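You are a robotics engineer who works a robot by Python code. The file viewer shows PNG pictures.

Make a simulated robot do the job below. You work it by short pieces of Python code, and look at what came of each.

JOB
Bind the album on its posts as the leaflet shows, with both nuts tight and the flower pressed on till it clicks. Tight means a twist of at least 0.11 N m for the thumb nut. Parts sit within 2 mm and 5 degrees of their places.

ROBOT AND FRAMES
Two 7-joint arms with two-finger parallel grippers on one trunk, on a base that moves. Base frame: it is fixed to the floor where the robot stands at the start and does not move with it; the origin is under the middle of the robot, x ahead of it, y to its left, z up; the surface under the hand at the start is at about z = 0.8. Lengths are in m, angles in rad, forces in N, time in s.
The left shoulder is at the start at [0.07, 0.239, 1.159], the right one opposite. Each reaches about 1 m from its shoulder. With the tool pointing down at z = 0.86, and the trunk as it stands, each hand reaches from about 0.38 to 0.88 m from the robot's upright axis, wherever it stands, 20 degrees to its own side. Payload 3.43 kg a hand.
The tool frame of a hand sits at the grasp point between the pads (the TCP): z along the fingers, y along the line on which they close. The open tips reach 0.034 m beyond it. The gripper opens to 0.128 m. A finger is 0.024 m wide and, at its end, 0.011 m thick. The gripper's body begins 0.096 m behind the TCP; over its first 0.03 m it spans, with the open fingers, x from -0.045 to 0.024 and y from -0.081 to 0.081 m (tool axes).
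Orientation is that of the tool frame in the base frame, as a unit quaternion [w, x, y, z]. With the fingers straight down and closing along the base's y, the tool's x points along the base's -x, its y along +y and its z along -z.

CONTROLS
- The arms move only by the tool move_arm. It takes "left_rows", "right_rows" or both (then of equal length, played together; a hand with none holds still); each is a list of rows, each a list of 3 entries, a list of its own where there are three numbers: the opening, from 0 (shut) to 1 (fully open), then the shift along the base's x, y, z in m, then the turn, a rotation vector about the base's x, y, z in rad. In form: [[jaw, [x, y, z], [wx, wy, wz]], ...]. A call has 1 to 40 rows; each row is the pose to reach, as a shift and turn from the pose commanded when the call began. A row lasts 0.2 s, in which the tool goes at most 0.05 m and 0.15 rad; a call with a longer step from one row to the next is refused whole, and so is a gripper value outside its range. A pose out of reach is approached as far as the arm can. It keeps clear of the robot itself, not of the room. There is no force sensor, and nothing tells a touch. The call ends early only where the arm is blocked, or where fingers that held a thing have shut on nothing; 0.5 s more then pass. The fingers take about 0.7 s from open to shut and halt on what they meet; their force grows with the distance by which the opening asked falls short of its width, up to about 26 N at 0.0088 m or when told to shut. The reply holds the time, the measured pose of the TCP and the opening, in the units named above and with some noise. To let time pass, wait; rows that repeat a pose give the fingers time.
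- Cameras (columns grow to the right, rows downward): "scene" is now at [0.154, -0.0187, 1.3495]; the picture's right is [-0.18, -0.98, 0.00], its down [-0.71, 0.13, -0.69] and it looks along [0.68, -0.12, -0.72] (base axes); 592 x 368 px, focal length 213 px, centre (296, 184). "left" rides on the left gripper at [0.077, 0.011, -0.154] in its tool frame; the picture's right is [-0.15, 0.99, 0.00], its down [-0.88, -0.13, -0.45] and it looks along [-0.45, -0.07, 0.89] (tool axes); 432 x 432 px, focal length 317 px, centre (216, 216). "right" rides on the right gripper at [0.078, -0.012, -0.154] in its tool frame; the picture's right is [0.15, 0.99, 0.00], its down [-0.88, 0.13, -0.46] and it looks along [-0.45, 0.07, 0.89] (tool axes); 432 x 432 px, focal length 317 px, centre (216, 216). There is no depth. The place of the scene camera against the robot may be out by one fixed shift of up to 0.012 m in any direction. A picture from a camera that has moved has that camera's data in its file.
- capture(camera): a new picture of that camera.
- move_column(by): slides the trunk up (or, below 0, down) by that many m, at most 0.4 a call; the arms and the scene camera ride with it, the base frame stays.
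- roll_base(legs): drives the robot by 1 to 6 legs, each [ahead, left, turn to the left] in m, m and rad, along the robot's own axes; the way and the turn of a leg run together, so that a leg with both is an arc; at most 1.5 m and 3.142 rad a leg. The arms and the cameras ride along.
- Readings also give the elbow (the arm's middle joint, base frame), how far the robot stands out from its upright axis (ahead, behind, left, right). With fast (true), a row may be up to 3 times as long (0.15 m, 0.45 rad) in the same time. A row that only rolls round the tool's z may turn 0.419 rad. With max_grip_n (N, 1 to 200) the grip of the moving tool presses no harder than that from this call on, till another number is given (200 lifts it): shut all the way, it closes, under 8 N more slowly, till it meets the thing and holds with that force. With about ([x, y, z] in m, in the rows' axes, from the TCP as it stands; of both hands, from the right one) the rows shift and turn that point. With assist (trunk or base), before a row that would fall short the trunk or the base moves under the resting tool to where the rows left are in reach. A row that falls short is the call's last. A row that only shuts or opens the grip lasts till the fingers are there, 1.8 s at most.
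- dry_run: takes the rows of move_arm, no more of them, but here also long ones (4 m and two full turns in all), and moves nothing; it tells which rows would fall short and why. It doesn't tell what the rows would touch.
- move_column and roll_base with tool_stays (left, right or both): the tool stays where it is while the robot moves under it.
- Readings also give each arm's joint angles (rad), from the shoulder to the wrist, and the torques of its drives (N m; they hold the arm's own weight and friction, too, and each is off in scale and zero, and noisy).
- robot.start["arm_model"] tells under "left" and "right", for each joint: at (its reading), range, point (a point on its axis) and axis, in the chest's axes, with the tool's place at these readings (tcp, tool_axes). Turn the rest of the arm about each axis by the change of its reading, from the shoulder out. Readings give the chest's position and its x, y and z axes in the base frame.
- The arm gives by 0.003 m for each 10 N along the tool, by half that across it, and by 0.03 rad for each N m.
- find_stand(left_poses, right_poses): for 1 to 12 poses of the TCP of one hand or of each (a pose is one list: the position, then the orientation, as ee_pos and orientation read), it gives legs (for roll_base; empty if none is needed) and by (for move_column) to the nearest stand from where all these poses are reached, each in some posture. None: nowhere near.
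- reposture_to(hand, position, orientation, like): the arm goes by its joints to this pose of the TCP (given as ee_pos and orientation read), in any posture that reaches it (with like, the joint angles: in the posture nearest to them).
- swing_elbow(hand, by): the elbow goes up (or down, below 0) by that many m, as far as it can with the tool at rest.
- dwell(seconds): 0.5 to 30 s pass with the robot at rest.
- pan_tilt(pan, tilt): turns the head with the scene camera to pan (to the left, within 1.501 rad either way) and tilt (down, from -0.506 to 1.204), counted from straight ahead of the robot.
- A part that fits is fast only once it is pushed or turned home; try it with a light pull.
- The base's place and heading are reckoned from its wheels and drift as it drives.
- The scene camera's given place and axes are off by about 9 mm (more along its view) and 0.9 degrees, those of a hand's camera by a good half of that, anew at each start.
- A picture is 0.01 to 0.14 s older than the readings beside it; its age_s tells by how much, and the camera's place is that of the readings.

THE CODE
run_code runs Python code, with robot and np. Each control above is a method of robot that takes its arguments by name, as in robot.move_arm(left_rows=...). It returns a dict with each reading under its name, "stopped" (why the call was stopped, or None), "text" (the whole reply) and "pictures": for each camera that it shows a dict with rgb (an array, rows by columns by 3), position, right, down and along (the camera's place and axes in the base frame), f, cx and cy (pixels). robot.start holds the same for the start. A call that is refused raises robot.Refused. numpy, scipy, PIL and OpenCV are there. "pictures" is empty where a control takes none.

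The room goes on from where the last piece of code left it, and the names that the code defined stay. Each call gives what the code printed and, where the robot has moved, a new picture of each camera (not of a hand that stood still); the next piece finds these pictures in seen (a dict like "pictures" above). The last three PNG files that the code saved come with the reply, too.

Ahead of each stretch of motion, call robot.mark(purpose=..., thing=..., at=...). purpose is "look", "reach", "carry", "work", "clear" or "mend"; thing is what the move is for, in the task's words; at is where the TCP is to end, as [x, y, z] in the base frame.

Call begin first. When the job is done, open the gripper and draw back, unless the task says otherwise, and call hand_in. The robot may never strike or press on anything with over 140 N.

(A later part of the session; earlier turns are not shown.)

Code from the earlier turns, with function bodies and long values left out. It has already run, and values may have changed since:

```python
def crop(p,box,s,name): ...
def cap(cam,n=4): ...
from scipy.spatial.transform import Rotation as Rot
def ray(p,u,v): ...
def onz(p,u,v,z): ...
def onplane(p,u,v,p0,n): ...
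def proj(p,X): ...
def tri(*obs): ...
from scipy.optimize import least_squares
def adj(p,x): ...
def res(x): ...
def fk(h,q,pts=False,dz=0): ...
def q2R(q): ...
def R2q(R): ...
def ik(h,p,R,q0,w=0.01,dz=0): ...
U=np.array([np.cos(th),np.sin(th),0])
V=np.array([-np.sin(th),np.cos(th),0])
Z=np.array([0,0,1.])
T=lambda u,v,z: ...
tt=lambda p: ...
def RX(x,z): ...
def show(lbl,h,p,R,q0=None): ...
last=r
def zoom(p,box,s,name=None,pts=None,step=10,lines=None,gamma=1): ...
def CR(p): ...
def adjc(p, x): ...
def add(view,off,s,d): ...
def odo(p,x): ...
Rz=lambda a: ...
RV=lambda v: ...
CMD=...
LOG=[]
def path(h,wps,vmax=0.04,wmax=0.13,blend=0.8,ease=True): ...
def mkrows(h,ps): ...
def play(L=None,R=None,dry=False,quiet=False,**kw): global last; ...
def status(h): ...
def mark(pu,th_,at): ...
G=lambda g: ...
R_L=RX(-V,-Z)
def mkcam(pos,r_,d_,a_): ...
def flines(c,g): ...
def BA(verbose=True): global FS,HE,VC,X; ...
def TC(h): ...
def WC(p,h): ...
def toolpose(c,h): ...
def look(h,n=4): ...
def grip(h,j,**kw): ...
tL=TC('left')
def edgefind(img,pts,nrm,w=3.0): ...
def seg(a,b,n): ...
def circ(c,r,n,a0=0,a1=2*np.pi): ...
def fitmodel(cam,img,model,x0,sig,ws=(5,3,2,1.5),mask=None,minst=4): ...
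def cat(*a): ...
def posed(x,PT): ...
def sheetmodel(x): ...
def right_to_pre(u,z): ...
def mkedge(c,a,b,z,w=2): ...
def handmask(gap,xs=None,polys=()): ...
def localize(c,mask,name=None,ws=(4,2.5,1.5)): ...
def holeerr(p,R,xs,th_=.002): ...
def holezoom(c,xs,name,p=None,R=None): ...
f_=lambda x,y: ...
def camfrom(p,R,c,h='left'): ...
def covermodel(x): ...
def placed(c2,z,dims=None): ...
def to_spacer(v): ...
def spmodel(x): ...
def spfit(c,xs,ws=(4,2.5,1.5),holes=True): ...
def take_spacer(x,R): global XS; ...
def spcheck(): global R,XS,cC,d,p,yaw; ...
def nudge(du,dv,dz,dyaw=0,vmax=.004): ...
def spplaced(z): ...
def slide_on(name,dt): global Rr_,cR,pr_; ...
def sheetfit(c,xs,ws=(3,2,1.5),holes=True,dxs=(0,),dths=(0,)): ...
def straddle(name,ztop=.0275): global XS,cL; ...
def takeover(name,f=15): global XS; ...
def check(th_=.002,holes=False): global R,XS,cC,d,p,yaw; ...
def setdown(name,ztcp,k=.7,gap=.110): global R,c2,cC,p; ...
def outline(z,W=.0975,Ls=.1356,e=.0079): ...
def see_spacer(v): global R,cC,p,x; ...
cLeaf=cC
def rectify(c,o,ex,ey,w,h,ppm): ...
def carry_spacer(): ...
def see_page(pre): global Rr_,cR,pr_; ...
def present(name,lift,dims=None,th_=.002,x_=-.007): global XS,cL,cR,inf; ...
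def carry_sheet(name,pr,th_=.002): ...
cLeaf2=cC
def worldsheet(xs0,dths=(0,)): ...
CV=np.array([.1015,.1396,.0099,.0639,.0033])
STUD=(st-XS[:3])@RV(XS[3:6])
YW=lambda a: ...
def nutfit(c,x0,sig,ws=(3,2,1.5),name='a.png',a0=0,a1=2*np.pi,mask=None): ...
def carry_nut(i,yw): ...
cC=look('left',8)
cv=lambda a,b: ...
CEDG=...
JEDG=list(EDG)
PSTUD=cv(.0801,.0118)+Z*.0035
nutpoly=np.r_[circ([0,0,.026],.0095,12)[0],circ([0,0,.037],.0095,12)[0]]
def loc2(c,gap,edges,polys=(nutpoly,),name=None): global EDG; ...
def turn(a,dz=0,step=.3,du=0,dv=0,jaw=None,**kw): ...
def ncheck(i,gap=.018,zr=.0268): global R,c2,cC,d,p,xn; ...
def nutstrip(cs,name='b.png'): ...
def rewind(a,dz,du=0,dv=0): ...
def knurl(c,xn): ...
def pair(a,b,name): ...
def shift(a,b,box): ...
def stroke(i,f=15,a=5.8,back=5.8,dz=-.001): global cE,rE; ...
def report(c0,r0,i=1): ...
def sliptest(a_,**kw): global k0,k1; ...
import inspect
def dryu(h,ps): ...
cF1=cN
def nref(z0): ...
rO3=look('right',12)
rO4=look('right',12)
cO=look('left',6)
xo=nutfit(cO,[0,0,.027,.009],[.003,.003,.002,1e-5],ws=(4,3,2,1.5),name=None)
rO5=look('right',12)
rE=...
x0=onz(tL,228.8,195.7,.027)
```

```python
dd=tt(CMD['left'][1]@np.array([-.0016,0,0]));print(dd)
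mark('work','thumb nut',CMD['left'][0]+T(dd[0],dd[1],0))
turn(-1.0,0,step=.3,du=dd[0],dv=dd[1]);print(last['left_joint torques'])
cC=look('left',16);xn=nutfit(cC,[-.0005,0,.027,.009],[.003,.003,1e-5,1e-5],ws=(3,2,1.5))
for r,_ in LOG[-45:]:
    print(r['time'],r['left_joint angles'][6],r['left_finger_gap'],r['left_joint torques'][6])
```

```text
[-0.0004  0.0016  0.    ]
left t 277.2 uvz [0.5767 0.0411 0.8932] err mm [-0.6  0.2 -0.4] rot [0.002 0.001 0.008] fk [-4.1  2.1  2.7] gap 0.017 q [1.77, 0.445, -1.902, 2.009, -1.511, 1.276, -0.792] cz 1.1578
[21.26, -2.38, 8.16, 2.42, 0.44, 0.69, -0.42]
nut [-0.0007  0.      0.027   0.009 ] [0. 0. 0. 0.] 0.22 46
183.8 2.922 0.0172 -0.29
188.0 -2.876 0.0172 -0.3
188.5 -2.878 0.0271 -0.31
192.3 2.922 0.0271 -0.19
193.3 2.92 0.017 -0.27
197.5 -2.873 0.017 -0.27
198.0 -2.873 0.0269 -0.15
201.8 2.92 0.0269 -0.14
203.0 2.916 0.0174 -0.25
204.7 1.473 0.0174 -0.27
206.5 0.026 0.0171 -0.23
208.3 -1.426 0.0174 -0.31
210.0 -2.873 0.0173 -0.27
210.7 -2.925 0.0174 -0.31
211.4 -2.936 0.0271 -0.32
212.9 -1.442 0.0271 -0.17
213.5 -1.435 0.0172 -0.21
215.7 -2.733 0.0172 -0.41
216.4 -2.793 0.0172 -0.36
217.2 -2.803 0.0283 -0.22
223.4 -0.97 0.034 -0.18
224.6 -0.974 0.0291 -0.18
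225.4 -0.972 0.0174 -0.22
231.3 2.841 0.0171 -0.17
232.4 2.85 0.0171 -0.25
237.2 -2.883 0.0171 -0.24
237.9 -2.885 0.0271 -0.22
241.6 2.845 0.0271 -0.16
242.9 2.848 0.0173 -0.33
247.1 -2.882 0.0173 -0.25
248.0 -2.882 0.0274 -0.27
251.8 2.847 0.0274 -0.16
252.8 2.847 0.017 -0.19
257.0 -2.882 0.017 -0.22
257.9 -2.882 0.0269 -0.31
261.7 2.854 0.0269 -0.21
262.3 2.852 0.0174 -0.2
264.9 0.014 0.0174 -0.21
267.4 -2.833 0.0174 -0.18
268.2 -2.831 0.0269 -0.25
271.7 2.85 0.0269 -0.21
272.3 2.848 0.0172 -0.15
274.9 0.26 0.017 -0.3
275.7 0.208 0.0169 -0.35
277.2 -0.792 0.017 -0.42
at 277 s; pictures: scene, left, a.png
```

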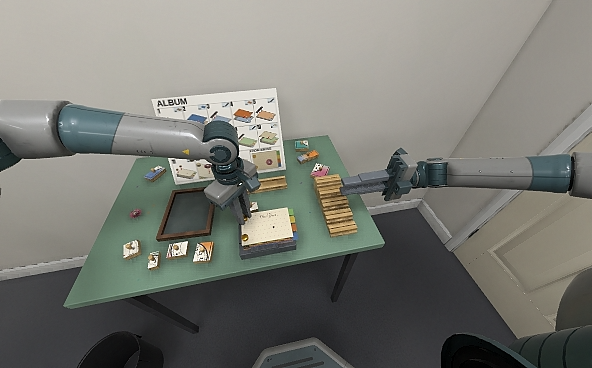

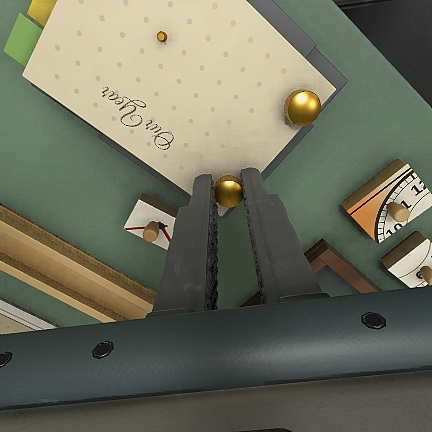

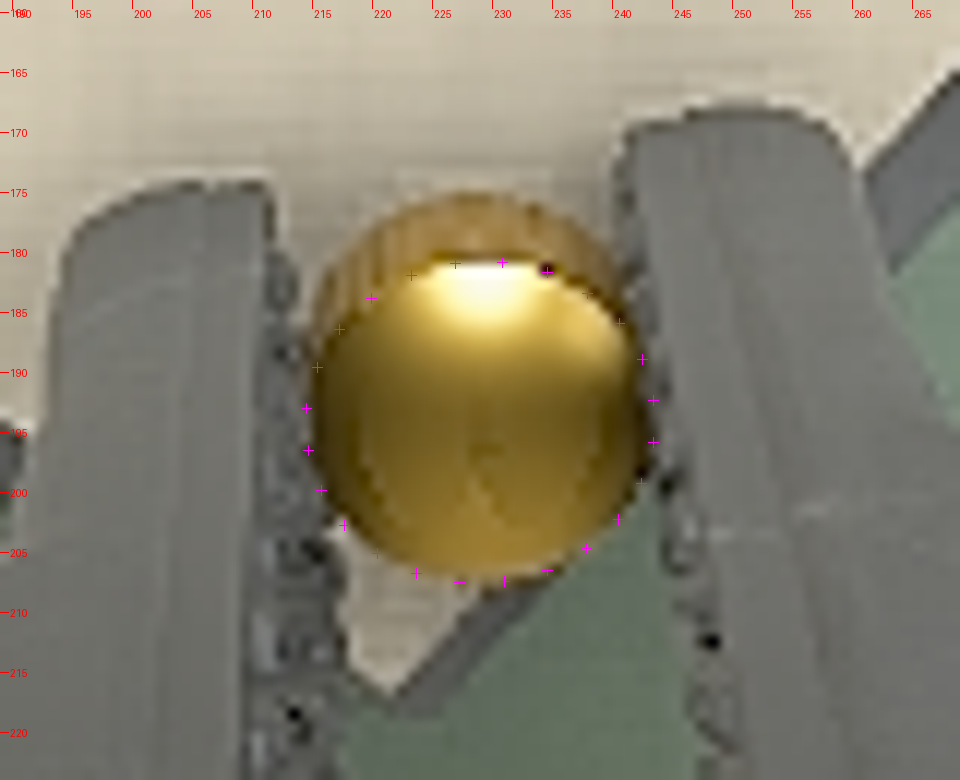

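```python
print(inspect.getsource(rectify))
notch=[(10.3,122.5),(33.5,129),(44.3,150.5),(33.5,165.5)];tips=[(17,116),(48,138),(46,164.5),(25,171)]
for z in(.803,.807,.811):
    Pn=np.array([tt(onz(cF1,*q,z)) for q in notch])[:,:2]
    s=least_squares(lambda x:np.hypot(*(Pn-x[:2]).T)-x[2],[.707,.404,.014]);print(z,s.x,np.degrees(np.arctan2(*(Pn-s.x[:2]).T[::-1])).round(0))
for z in(.81,.815,.82):print(z,tt(onz(cF1,18.6,145.6,z)))
cs=robot.capture(camera='scene')['pictures']['scene']
zoom(cap('scene',12),(122,200,152,226),28,'a.png',step=5,gamma=.7)
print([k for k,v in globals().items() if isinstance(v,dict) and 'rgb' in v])
```

```text
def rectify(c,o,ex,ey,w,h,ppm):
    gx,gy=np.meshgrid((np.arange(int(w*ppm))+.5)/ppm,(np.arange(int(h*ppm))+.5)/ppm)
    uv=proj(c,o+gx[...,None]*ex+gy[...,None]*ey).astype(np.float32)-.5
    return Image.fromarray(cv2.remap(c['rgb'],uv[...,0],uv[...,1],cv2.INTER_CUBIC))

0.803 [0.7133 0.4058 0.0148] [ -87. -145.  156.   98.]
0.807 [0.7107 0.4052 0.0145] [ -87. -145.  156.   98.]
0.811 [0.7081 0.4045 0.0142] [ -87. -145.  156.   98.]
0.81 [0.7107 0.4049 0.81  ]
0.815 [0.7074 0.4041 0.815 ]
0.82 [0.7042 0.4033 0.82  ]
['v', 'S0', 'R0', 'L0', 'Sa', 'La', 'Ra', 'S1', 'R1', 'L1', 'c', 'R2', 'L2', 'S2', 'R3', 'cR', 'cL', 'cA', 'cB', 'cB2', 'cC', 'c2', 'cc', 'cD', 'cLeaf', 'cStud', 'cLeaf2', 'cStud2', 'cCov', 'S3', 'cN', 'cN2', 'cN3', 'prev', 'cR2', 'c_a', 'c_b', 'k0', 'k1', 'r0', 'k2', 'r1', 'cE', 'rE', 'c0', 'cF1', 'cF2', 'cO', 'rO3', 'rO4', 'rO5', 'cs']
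at 277 s; pictures: a.png
```

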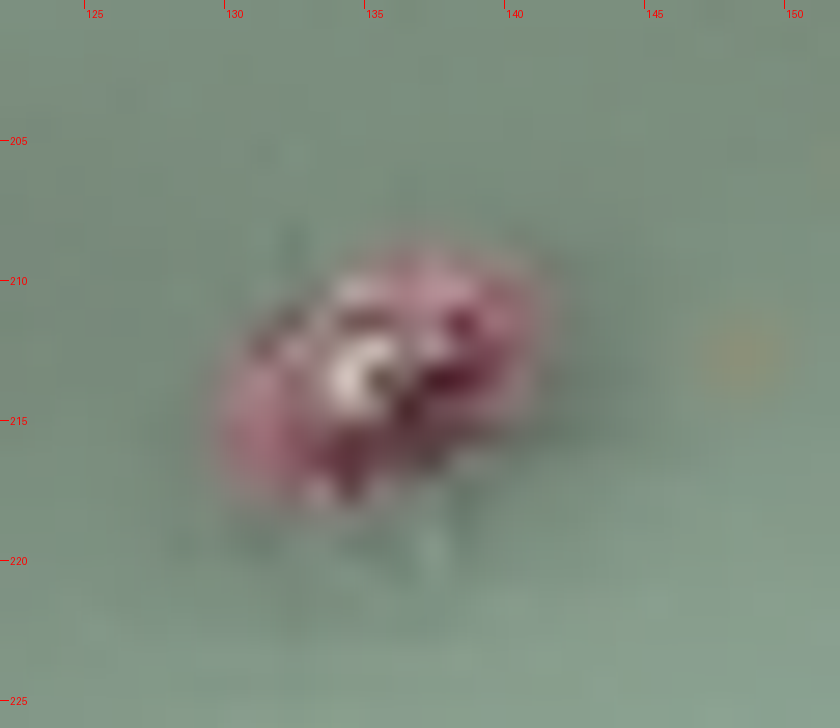

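```python
zoom(cLeaf,(0,0,432,432),2.4,'a.png',step=50);zoom(cLeaf2,(0,0,432,432),2.4,'b.png',step=50)
```

```text
at 277 s; pictures: a.png, b.png
```

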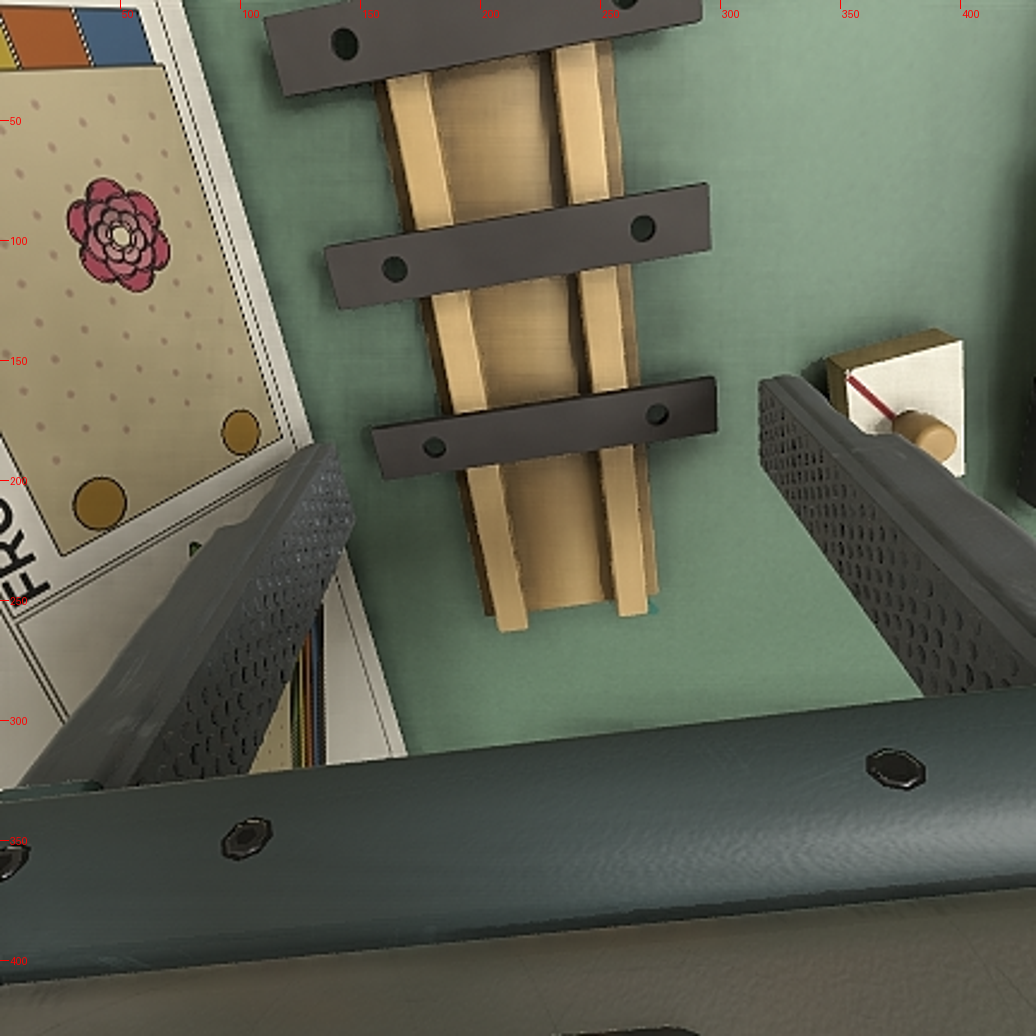

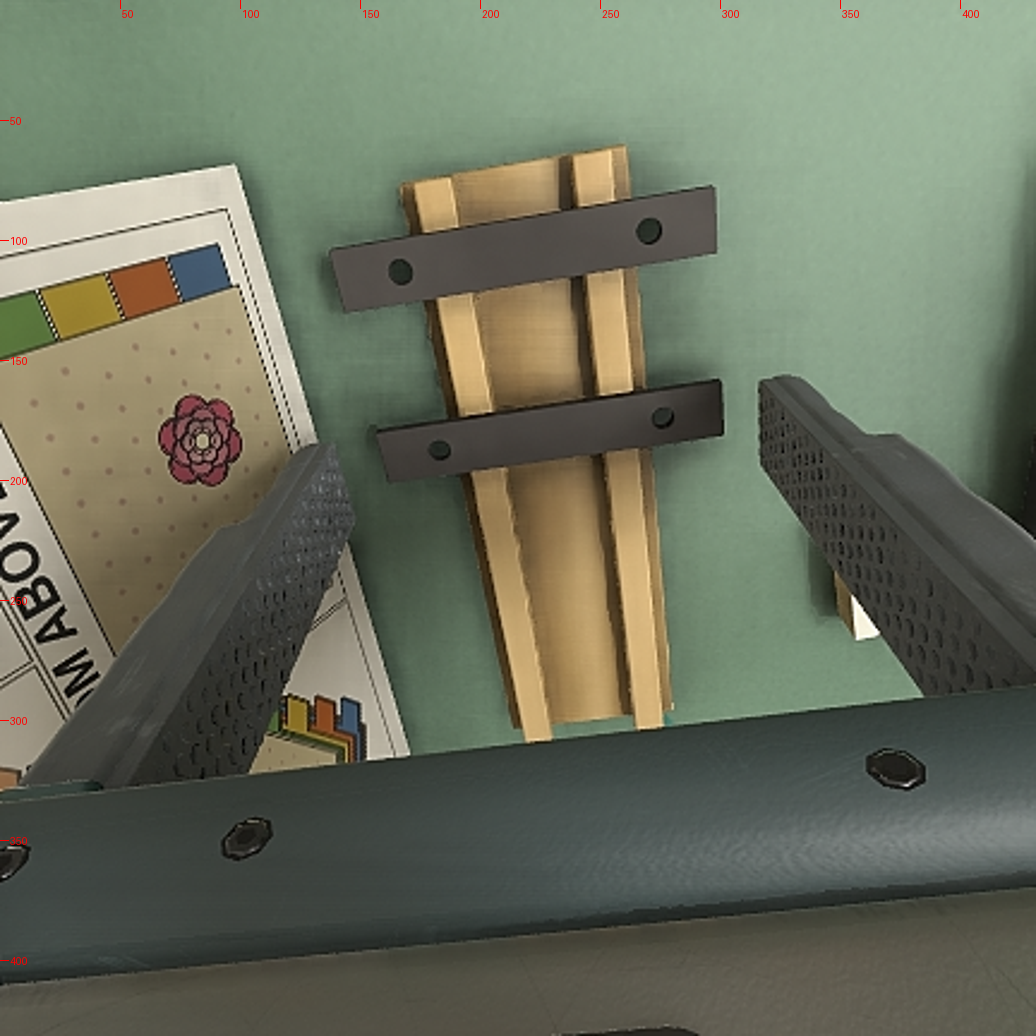

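```python
cS1=cC
p0=CMD['left'][0];PH=T(.7115,.4035,.866)
wp=[(p0+Z*.04,None,G(.04)),(p0+Z*.05+V*.05+U*.02,None,G(.05)),(PH+Z*.06-V*.03-U*.01,YW(-.43),None),(PH,None,None)]
CMD['left'][2]=G(.028)
ps=path('left',wp,vmax=.036,wmax=.13);r=dryu('left',ps)
if 'every row' in r['text']:
    mark('clear','thumb nut',p0+Z*.04)
    grip('left',G(.028),quiet=True);cS2=look('left',12)
    mark('reach','flower',PH)
    play(L=ps);print(last['left_elbow'])
    cF3=look('left',16)
    zoom(cF3,(185,135,275,225),11,'a.png',step=5,gamma=.8)
    rA=look('right',24);zoom(rA,(265,60,375,200),9).rotate(-90,expand=True).save('b.png')
```

```text
15 every row is in reach
left t 281.2 uvz [0.7104 0.405  0.8661] err mm [-1.1  1.5  0.1] rot [ 0.002  0.004 -0.001] fk [-4.1  3.   3.2] gap 0.0499 q [1.721, 0.948, -1.963, 1.487, -1.459, 1.309, -1.487] cz 1.1586
[0.5015, 0.4525, 1.1892]
at 281 s; pictures: scene, left, a.png, b.png
```

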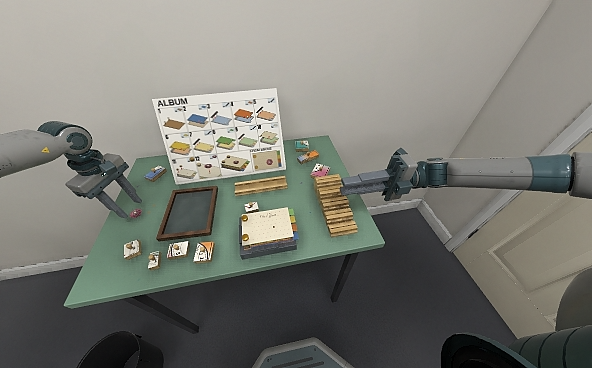

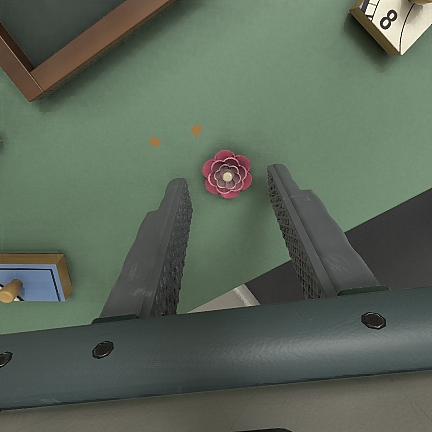

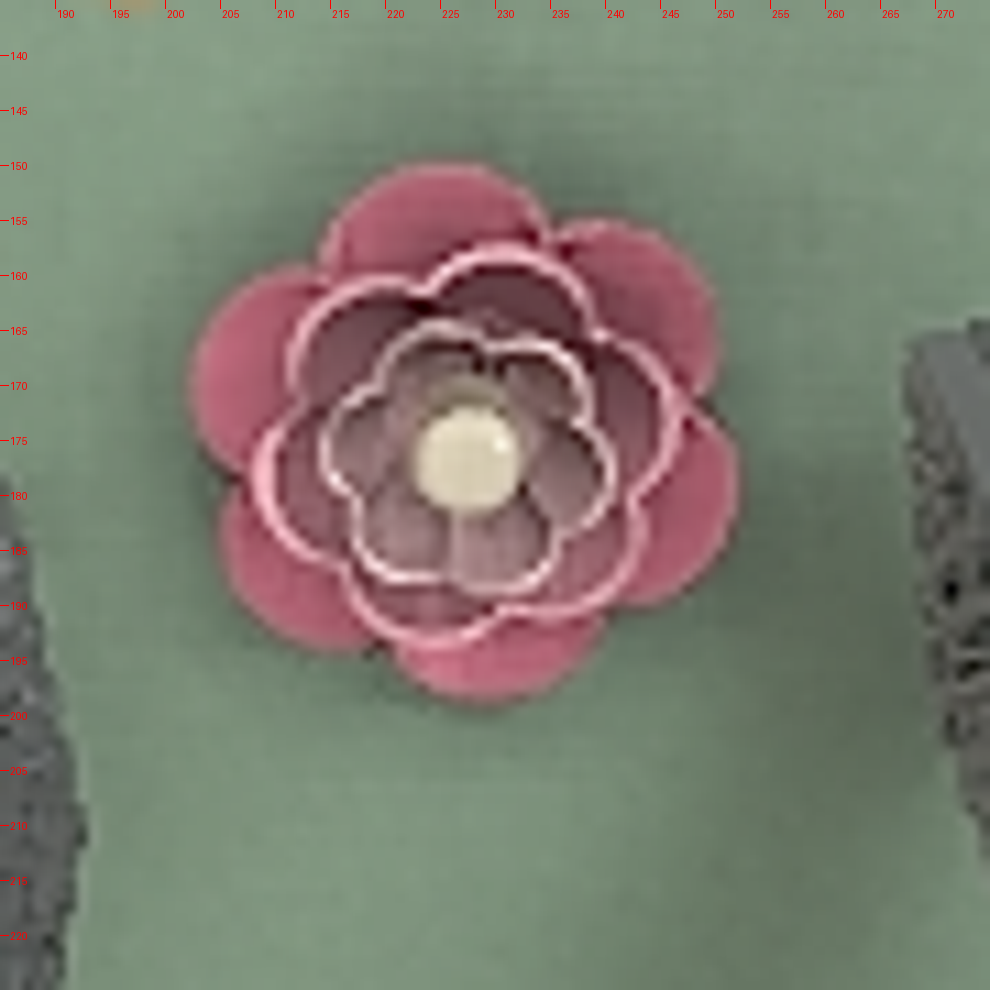

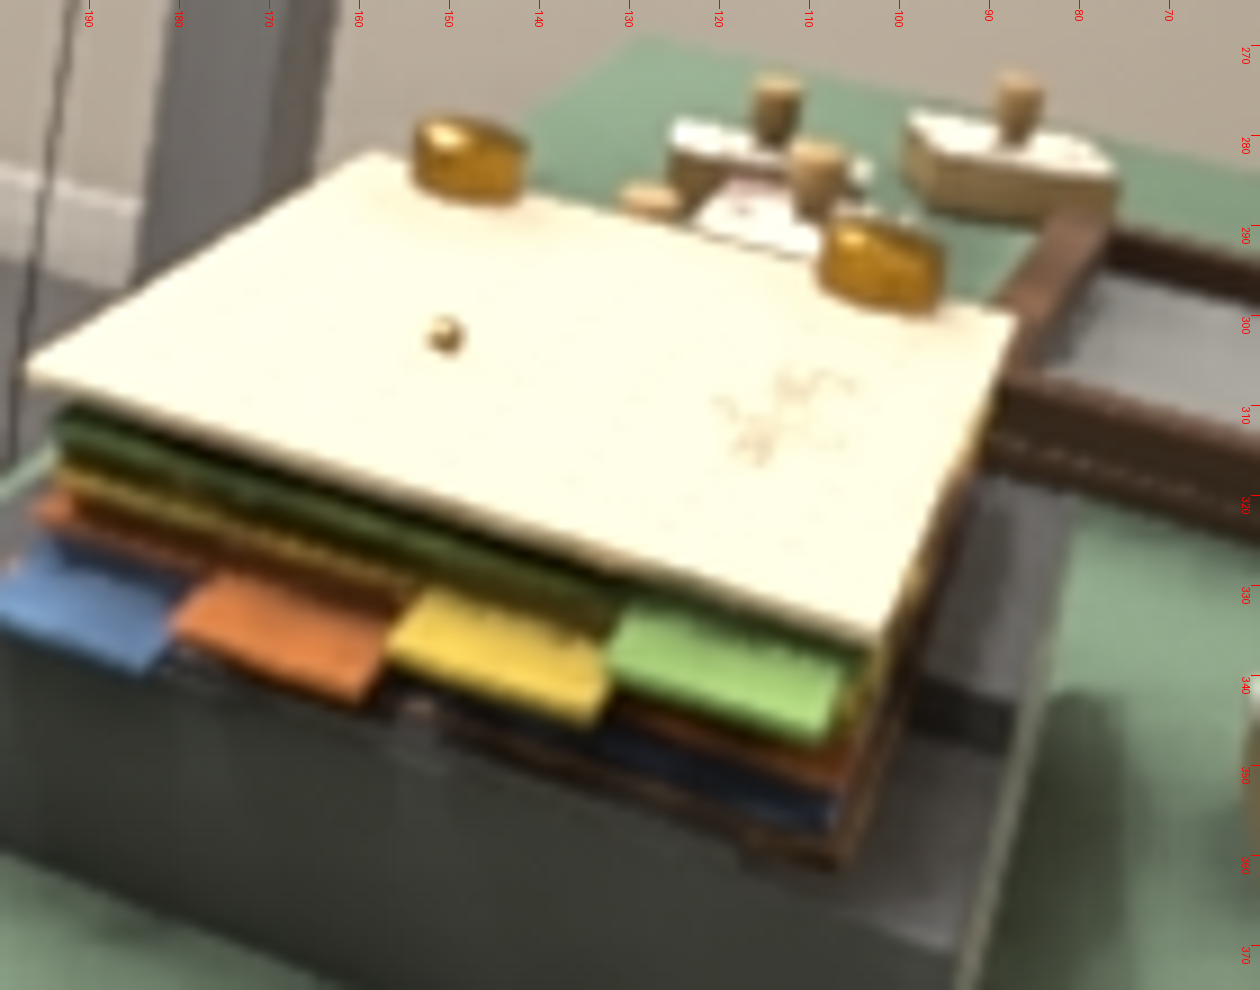

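```python
def tri2(ca,a,cb,b):
    o1,d1=ray(ca,*a);o2,d2=ray(cb,*b);s=np.linalg.lstsq(np.c_[d1,-d2],o2-o1,rcond=None)[0];P1=o1+s[0]*d1;P2=o2+s[1]*d2;return P2,np.linalg.norm(P1-P2)
pf,Rf=toolpose(cF3,'left');print(tt(pf))
n3=[(213.8,159.5),(235,156.3),(248,171.7),(240,189.7),(220,192.7),(207,178.3)]
for a,b in zip([(18.6,145.6)]+notch+[(19,128.5),(35,139.5),(36.5,156.5)],[(227.4,176.8)]+n3[:4]+[(223.6,161.2),(238.6,165.3),(242.3,180)]):
    P_,e=tri2(cF1,a,cF3,b);print(tt(P_),round(e*1e3,2),Rf.T@(P_-pf))
P_,e=tri2(cF1,(2.5,84.5),cF3,(196.5,130.5));print('stain',tt(P_),e,Rf.T@(P_-pf))
for z in(.058,.060,.062):
    Pn=np.array([onz(tL,*q,z) for q in n3])[:,:2]
    s=least_squares(lambda x:np.hypot(*(Pn-x[:2]).T)-x[2],[0,0,.014]);print(z,s.x,np.degrees(np.arctan2(*(Pn-s.x[:2]).T[::-1])).round(1))
for z in(.052,.054,.056):print(onz(tL,227.4,176.8,z))
zoom(cap('scene',24),(168,148,228,184),20,'a.png',step=5)
```

```text
[0.7085 0.4053 0.8667]
[0.7074 0.4039 0.8148] 0.28 [0.0018 0.0001 0.0519]
[0.7092 0.3898 0.81  ] 0.7 [ 0.0138 -0.0075  0.0567]
[0.6958 0.3956 0.8113] 0.81 [0.0142 0.0071 0.0555]
[0.6941 0.4094 0.8123] 0.68 [0.0023 0.0145 0.0545]
[0.7059 0.4182 0.811 ] 0.48 [-0.0106  0.0075  0.0558]
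[0.7039 0.3938 0.8124] 0.7 [ 0.0124 -0.001   0.0543]
[0.697  0.4019 0.8124] 0.6 [0.0079 0.0087 0.0544]
[0.7005 0.4124 0.8124] 0.65 [-0.003   0.0099  0.0543]
stain [0.7091 0.3684 0.802 ] 0.0005926050766915608 [ 0.0333 -0.0163  0.0646]
0.058 [0.0009 0.     0.0145] [ -31.3   29.6   89.6  149.2 -150.5  -91. ]
0.06 [0.0002 0.     0.0146] [ -31.3   29.6   89.6  149.2 -150.5  -91. ]
0.062 [-0.0005 -0.      0.0148] [ -31.3   29.6   89.6  149.2 -150.5  -91. ]
[0.0018 0.0001 0.052 ]
[0.001 0.    0.054]
[ 0.0003 -0.      0.056 ]
at 281 s; pictures: a.png
```

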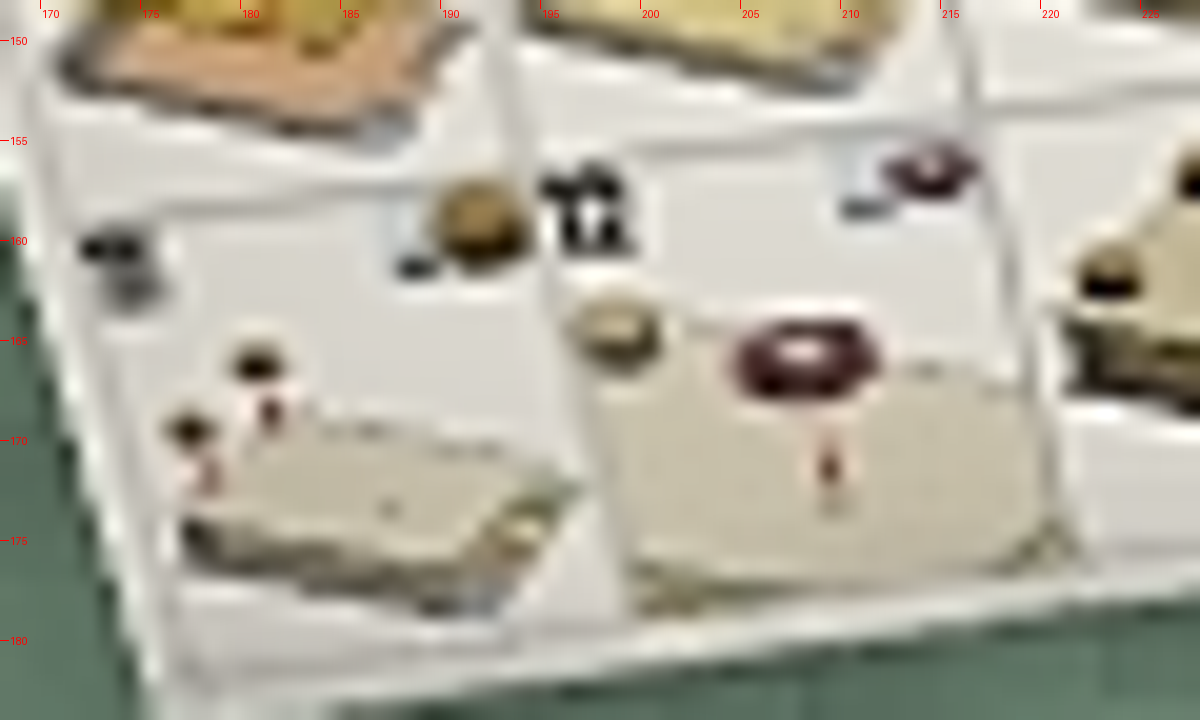

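```python
p0,R0_,_=CMD['left'];PG=p0+R0_@np.array([.0009,0,0])-Z*.0305
mark('reach','flower',PG)
play(L=path('left',[(PG,Rz(.01)@R0_,G(.045))],vmax=.014))
cF4=look('left',12)
pair(zoom(cF1,(0,72,24,96),20,step=5),zoom(cF3,(184,118,208,142),20,step=5),'b.png')
grip('left',0.0,max_grip_n=12)
cF5=look('left',12)
pair(zoom(cF4,(188,150,268,230),9,step=5,gamma=.8),zoom(cF5,(188,150,268,230),9,step=5,gamma=.8),'a.png')
```

```text
left t 282.5 uvz [0.7106 0.4033 0.8349] err mm [-0.5  0.6 -0.6] rot [ 0.002  0.007 -0.003] fk [-3.3  2.4  3.4] gap 0.0469 q [1.669, 0.935, -1.967, 1.471, -1.48, 1.264, -1.477] cz 1.1585
left t 283.7 uvz [0.7103 0.4037 0.8347] err mm [-0.8  1.  -0.8] rot [-0.001  0.004 -0.002] fk [-3.6  2.4  2.9] gap 0.0325 q [1.667, 0.937, -1.965, 1.473, -1.482, 1.262, -1.477] cz 1.1585
at 284 s; pictures: scene, left, b.png, a.png
```

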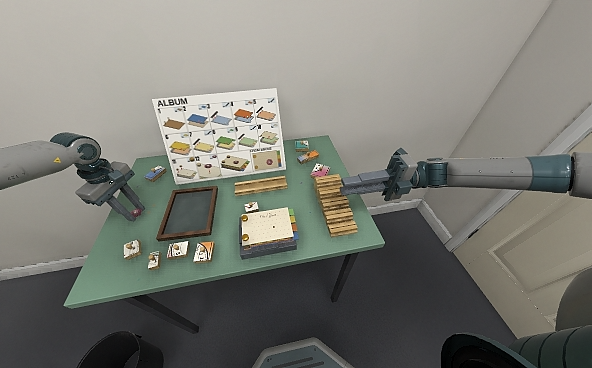

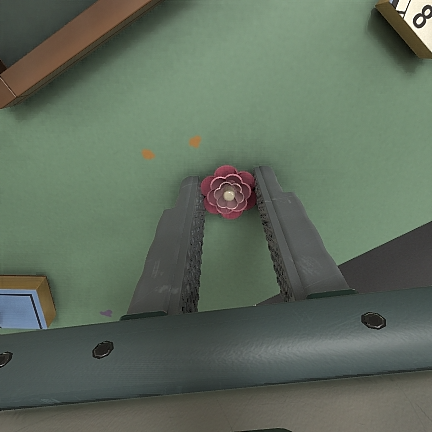

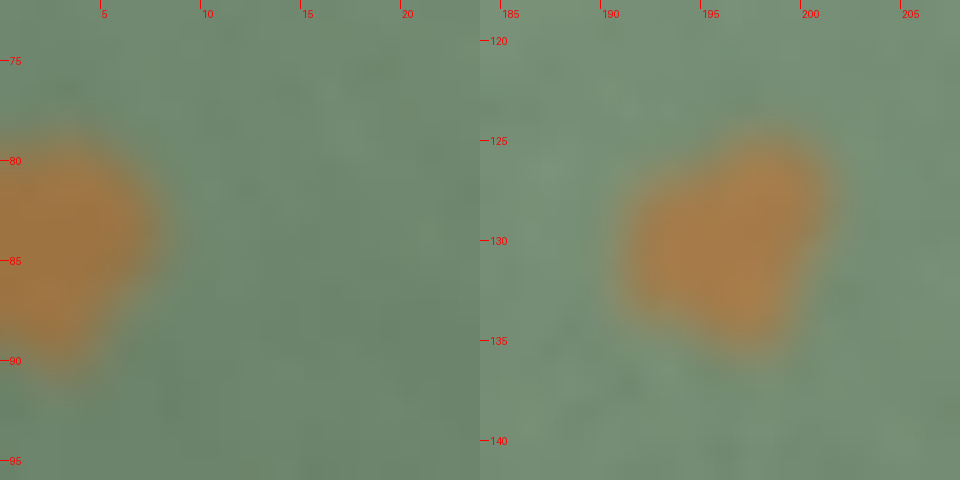

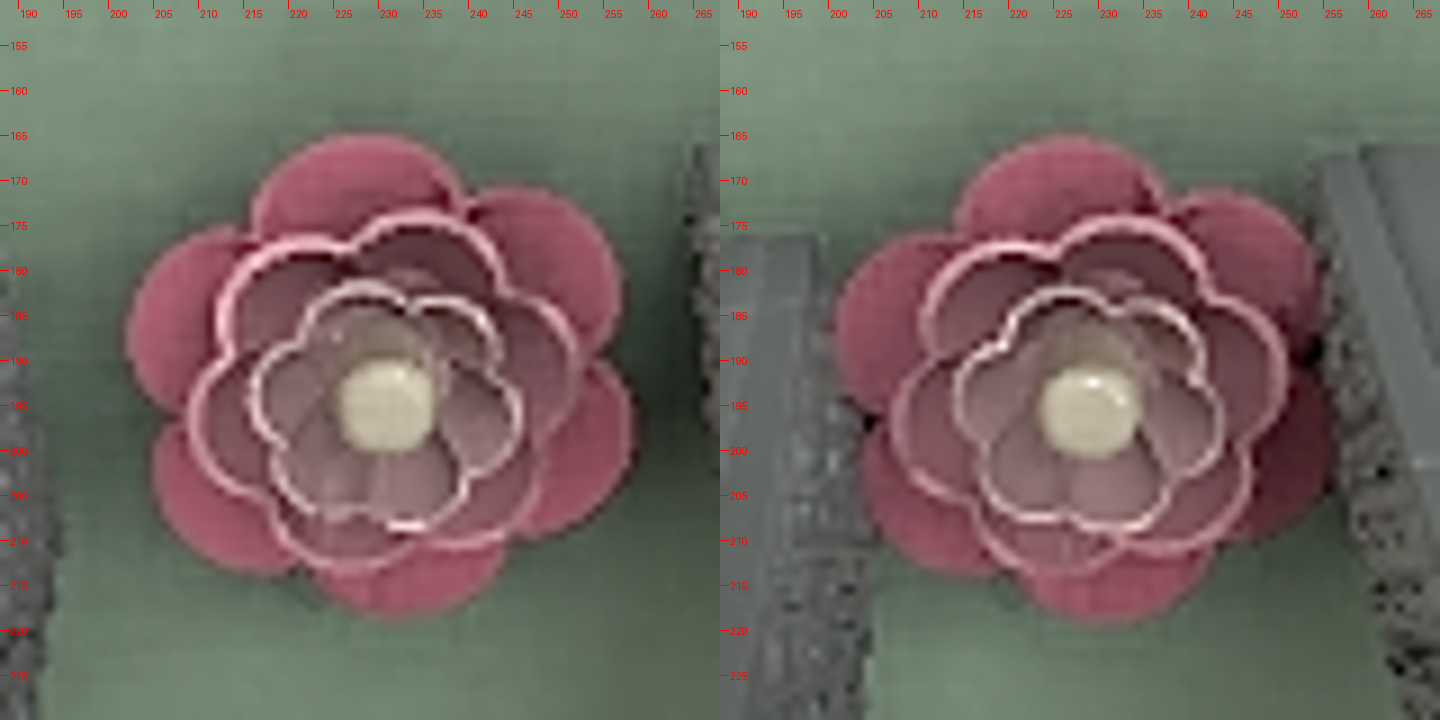

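```python
p5,R5=toolpose(cF5,'left');print(tt(p5),'dz',pf[2]-p5[2])
def centroid(c,box,fn):
    a=c['rgb'][box[1]:box[3],box[0]:box[2]].astype(float);w=fn(a);w=np.clip((w-np.percentile(w,20))/(np.percentile(w,97)-np.percentile(w,20))*2-.5,0,1)
    yy,xx=np.mgrid[box[1]:box[3],box[0]:box[2]];return np.array([(w*(xx+.5)).sum(),(w*(yy+.5)).sum()])/w.sum()
rg=lambda a:a[...,0]-a[...,1]
for c in(cF3,cF5):
    bx=[(186,120,208,142),(144,131,166,153)] if c is cF3 else [(184,130,206,154),(137,143,161,166)]
    q=[centroid(c,b,rg) for b in bx];print(q,[tt(onz(c,*x,.799)) for x in q])
ZB=p5[2]-.799;print('flower bottom tool z',ZB)
for h in(.012,.014,.016):print(h,onz(tL,229.1,195.6,ZB-h))
n5=[(213.8,175.8),(237.7,172.8),(251.5,190),(242.5,210.3),(220.8,213.8),(205.5,196.7)]
for h in(.009,.011):
    Pn=np.array([onz(tL,*q,ZB-h) for q in n5])[:,:2]
    s=least_squares(lambda x:np.hypot(*(Pn-x[:2]).T)-x[2],[0,0,.014]);print(h,s.x,np.degrees(np.arctan2(*(Pn-s.x[:2]).T[::-1])).round(1))
print(nutpoly); print(CV,STUD)
zoom(cS2,(140,16,184,60),20,'a.png',step=5)
for ed in(JEDG,CEDG):p,R=loc2(cS2,.028,ed,name='b.png')
```

```text
[0.7106 0.4049 0.835 ] dz 0.03175684171838378
[array([196.3981, 130.1171]), array([154.9672, 141.9461])] [array([0.7095, 0.3686, 0.799 ]), array([0.7383, 0.3592, 0.799 ])]
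[array([195.1981, 141.604 ]), array([147.9304, 154.4236])] [array([0.7113, 0.3687, 0.799 ]), array([0.74  , 0.3594, 0.799 ])]
flower bottom tool z 0.035954108650095296
0.012 [-0.0002  0.      0.024 ]
0.014 [0.0007 0.0001 0.022 ]
0.016 [0.0016 0.0001 0.02  ]
0.009 [-0.0001 -0.0003  0.0145] [ -28.6   30.5   89.1  150.2 -152.7  -89.2]
0.011 [ 0.0007 -0.0003  0.0144] [ -28.6   30.5   89.1  150.2 -152.7  -89.2]
[[ 0.0095  0.      0.026 ]
 [ 0.0082  0.0047  0.026 ]
 [ 0.0048  0.0082  0.026 ]
 [ 0.      0.0095  0.026 ]
 [-0.0047  0.0082  0.026 ]
 [-0.0082  0.0048  0.026 ]
 [-0.0095  0.      0.026 ]
 [-0.0082 -0.0047  0.026 ]
 [-0.0048 -0.0082  0.026 ]
 [-0.     -0.0095  0.026 ]
 [ 0.0047 -0.0082  0.026 ]
 [ 0.0082 -0.0048  0.026 ]
 [ 0.0095  0.      0.037 ]
 [ 0.0082  0.0047  0.037 ]
 [ 0.0048  0.0082  0.037 ]
 [ 0.      0.0095  0.037 ]
 [-0.0047  0.0082  0.037 ]
 [-0.0082  0.0048  0.037 ]
 [-0.0095  0.      0.037 ]
 [-0.0082 -0.0047  0.037 ]
 [-0.0048 -0.0082  0.037 ]
 [-0.     -0.0095  0.037 ]
 [ 0.0047 -0.0082  0.037 ]
 [ 0.0082 -0.0048  0.037 ]]
[0.1015 0.1396 0.0099 0.0639 0.0033] [ 0.0802  0.0119 -0.0036]
loc [0.5756 0.0429 0.8939] d [ 0.  -0.6 -0.1  1.  -1.   2.3] sd [0.08 0.08 0.07] 0.26 170
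loc [0.5762 0.0423 0.8946] d [ 0.5 -1.3  0.6 -0.1 -0.4  5.2] sd [0.07 0.08 0.09] 0.02 133
at 284 s; pictures: a.png, b.png
```

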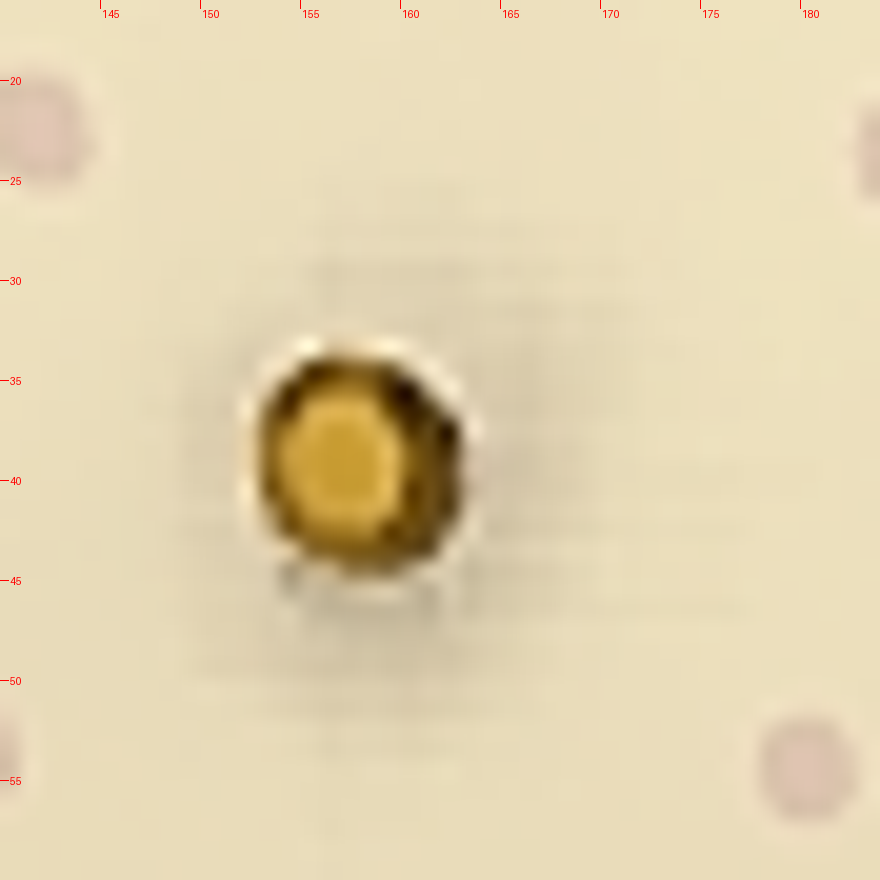

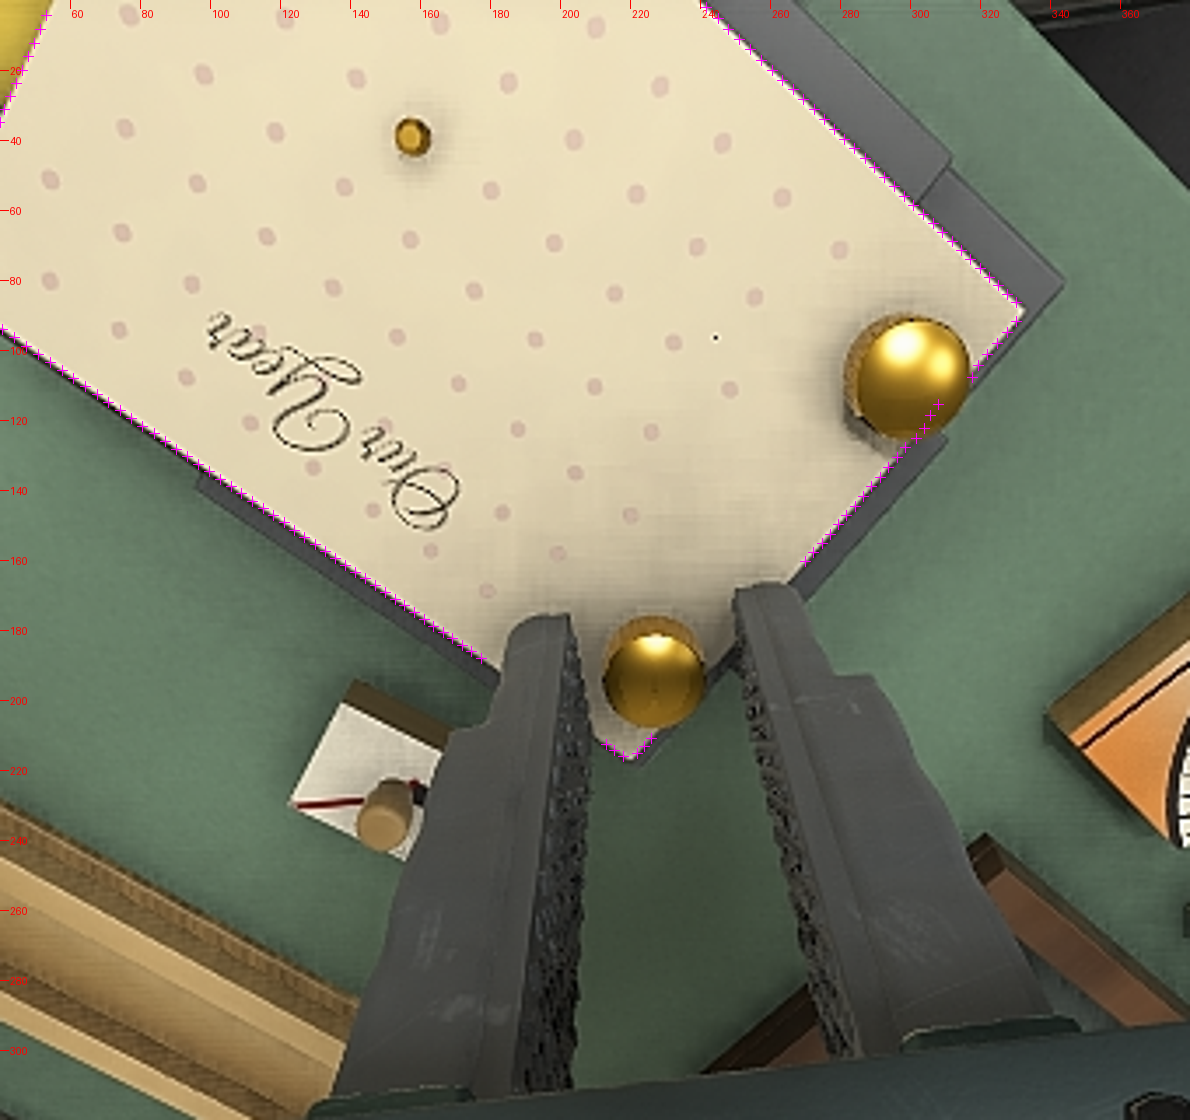

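```python
c2=camfrom(p,R,cS2);PST=onz(c2,157.0,39.0,.8633);print(tt(PST),tt(PSTUD))
p0=CMD['left'][0];PB=PSTUD+T(.0008,-.0013,.036+.005)
wp=[(p0+Z*.05,None,None),(p0+Z*.095-V*.05-U*.02,YW(-.38),None),(PB+Z*.035+V*.012+U*.004,YW(0),None),(PB,None,None)]
ps=path('left',wp,vmax=.034,wmax=.13);r=dryu('left',ps)
flpoly=np.r_[circ([.0005,0,.025],.0195,16)[0],circ([.0005,0,.030],.0195,16)[0]]
def fcheck(name='b.png'):
    global cC,p,R,rE
    cC=look('left',12)
    for ed in(JEDG,CEDG):
        p,R=loc2(cC,.0325,ed,polys=(flpoly,),name=name)
    pin=centroid(cC,(221,188,238,205),lambda a:a[...,1]);q=onz(tL,*pin,.022);print('pin',pin,q)
    print('stud - flower bottom',1e3*tt((PST+PSTUD)/2-(p+R@np.array([q[0],q[1],.036]))),'z-cmd',1e3*(p[2]-CMD['left'][0][2]),'rot',tt(Rot.from_matrix(R@R_L.T).as_rotvec()),'tq',last['left_joint torques'])
    rE=look('right',16);zoom(rE,(270,122,320,178),18).rotate(-90,expand=True).save('c.png')
if 'every row' in r['text']:
    print(centroid(cF5,(221,188,238,205),lambda a:a[...,1]))
    mark('carry','flower',PB);play(L=ps);fcheck()
```

```text
[ 0.5331 -0.0387  0.8633] [ 0.5332 -0.0387  0.8632]
19 every row is in reach
[229.3462 195.6608]
left t 288.0 uvz [ 0.5315 -0.0398  0.9035] err mm [-2.5  0.2 -0.7] rot [-0.002  0.001 -0.003] fk [-7.3  2.   3.3] gap 0.0325 q [1.808, 0.251, -1.888, 2.03, -1.473, 1.239, 0.157] cz 1.1579
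loc [ 0.5306 -0.0384  0.9045] d [ 0.7  0.6 -0.8  5.8 -2.6 -6.3] sd [0.09 0.1  0.07] 0.2 207
loc [ 0.532  -0.0393  0.9057] d [ 1.9 -0.6  0.3  4.   0.   5.5] sd [0.09 0.05 0.09] 0.1 134
pin [229.2349 195.5724] [0.0007 0.0002 0.022 ]
stud - flower bottom [ 1.4679  1.1677 -6.4108] z-cmd 1.4622536071717818 rot [0.0034 0.0028 0.0039] tq [21.33, -1.16, 7.35, 1.19, -0.08, 0.19, -0.23]
at 288 s; pictures: scene, left, b.png, c.png
```

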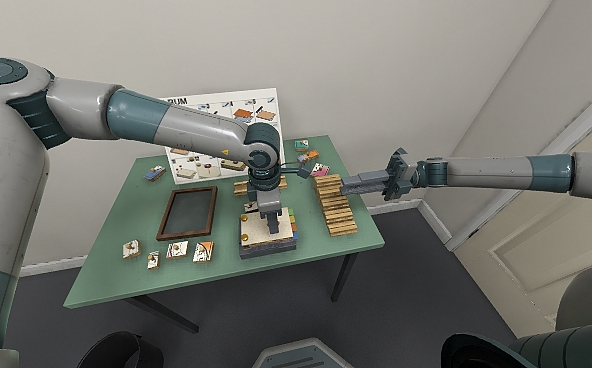

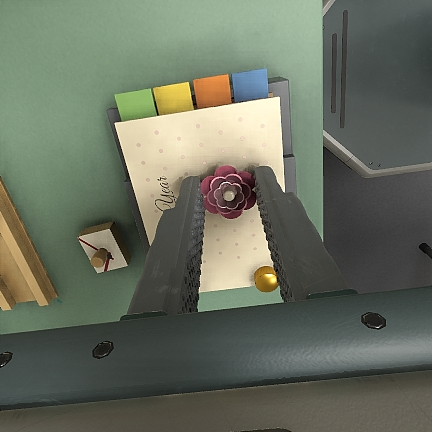

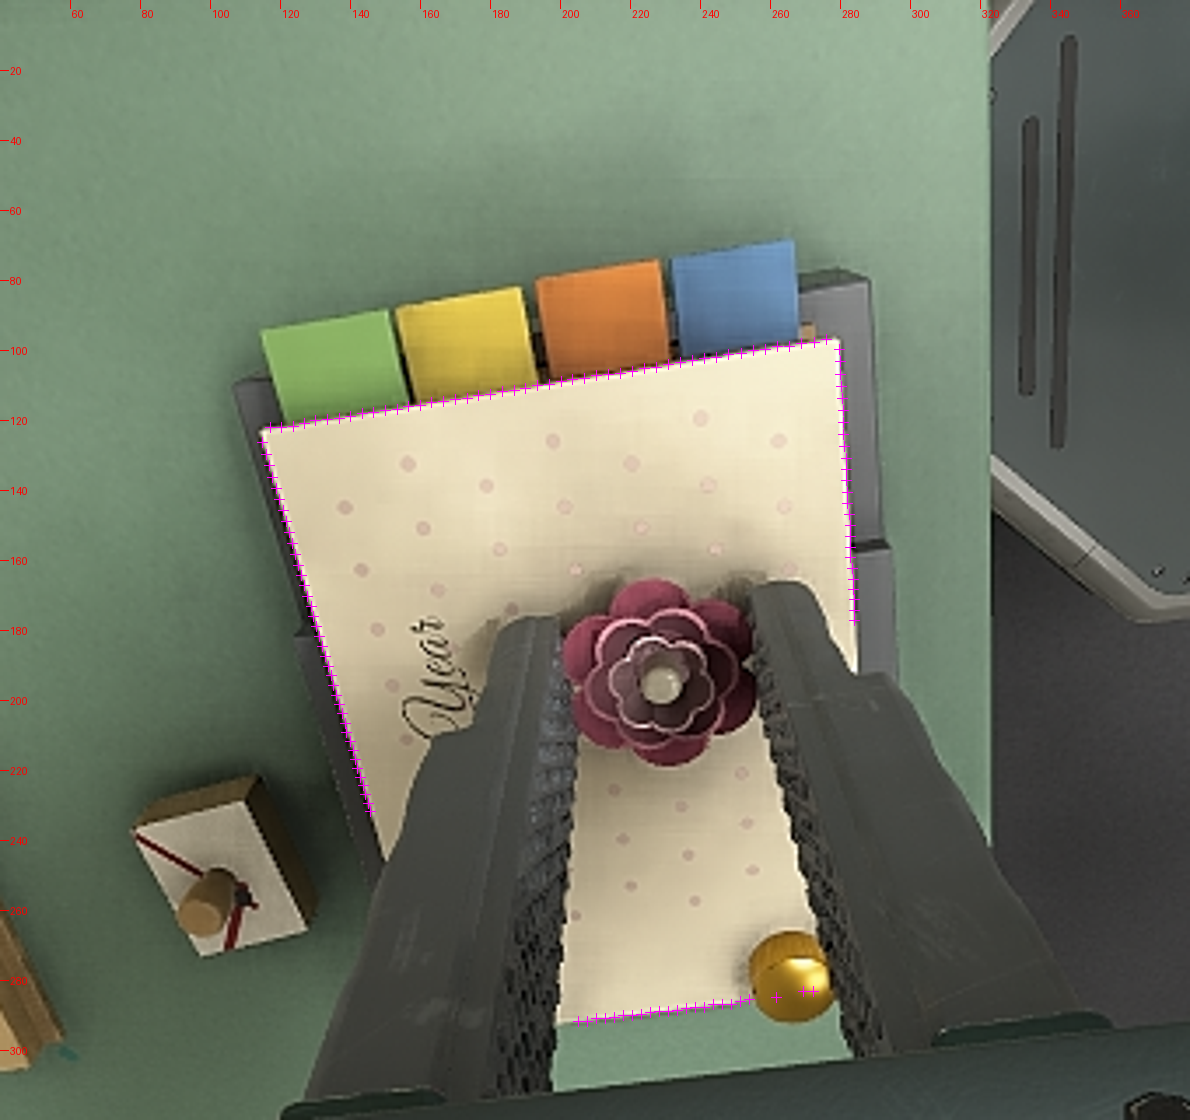

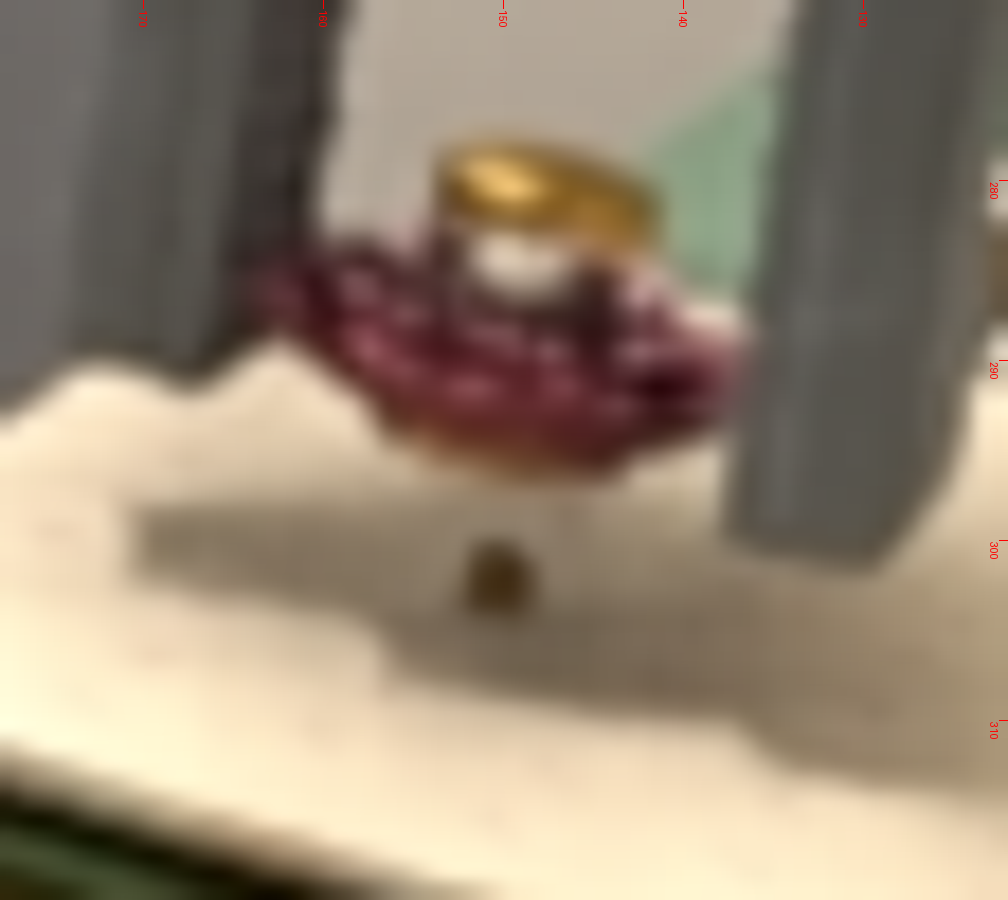

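```python
cH1=cC;rH1=rE
mark('carry','flower',CMD['left'][0]+T(.0015,.0010,-.0055))
nudge(.0015,.0010,-.0055);fcheck(None)
```

```text
left t 289.2 uvz [ 0.535  -0.0379  0.899 ] err mm [-0.5  1.1  0.3] rot [-0.002  0.001 -0.003] fk [-5.5  3.2  3.4] gap 0.0325 q [1.799, 0.255, -1.895, 2.023, -1.482, 1.236, 0.148] cz 1.1579
loc [ 0.5336 -0.0366  0.899 ] d [-1.  -0.1 -1.7  4.5 -0.7 -7.3] sd [0.08 0.1  0.06] 0.2 204
loc [ 0.5347 -0.0376  0.9003] d [-0.1 -1.3 -0.4  3.1 -0.5  4.6] sd [0.08 0.04 0.08] 0.1 133
pin [229.2203 195.597 ] [0.0007 0.0002 0.022 ]
stud - flower bottom [-1.3363 -0.5736 -1.0442] z-cmd 1.596190949871401 rot [0.0036 0.001  0.0041] tq [21.6, -1.59, 7.07, 0.6, -0.08, 0.37, -0.25]
at 289 s; pictures: scene, left, c.png
```

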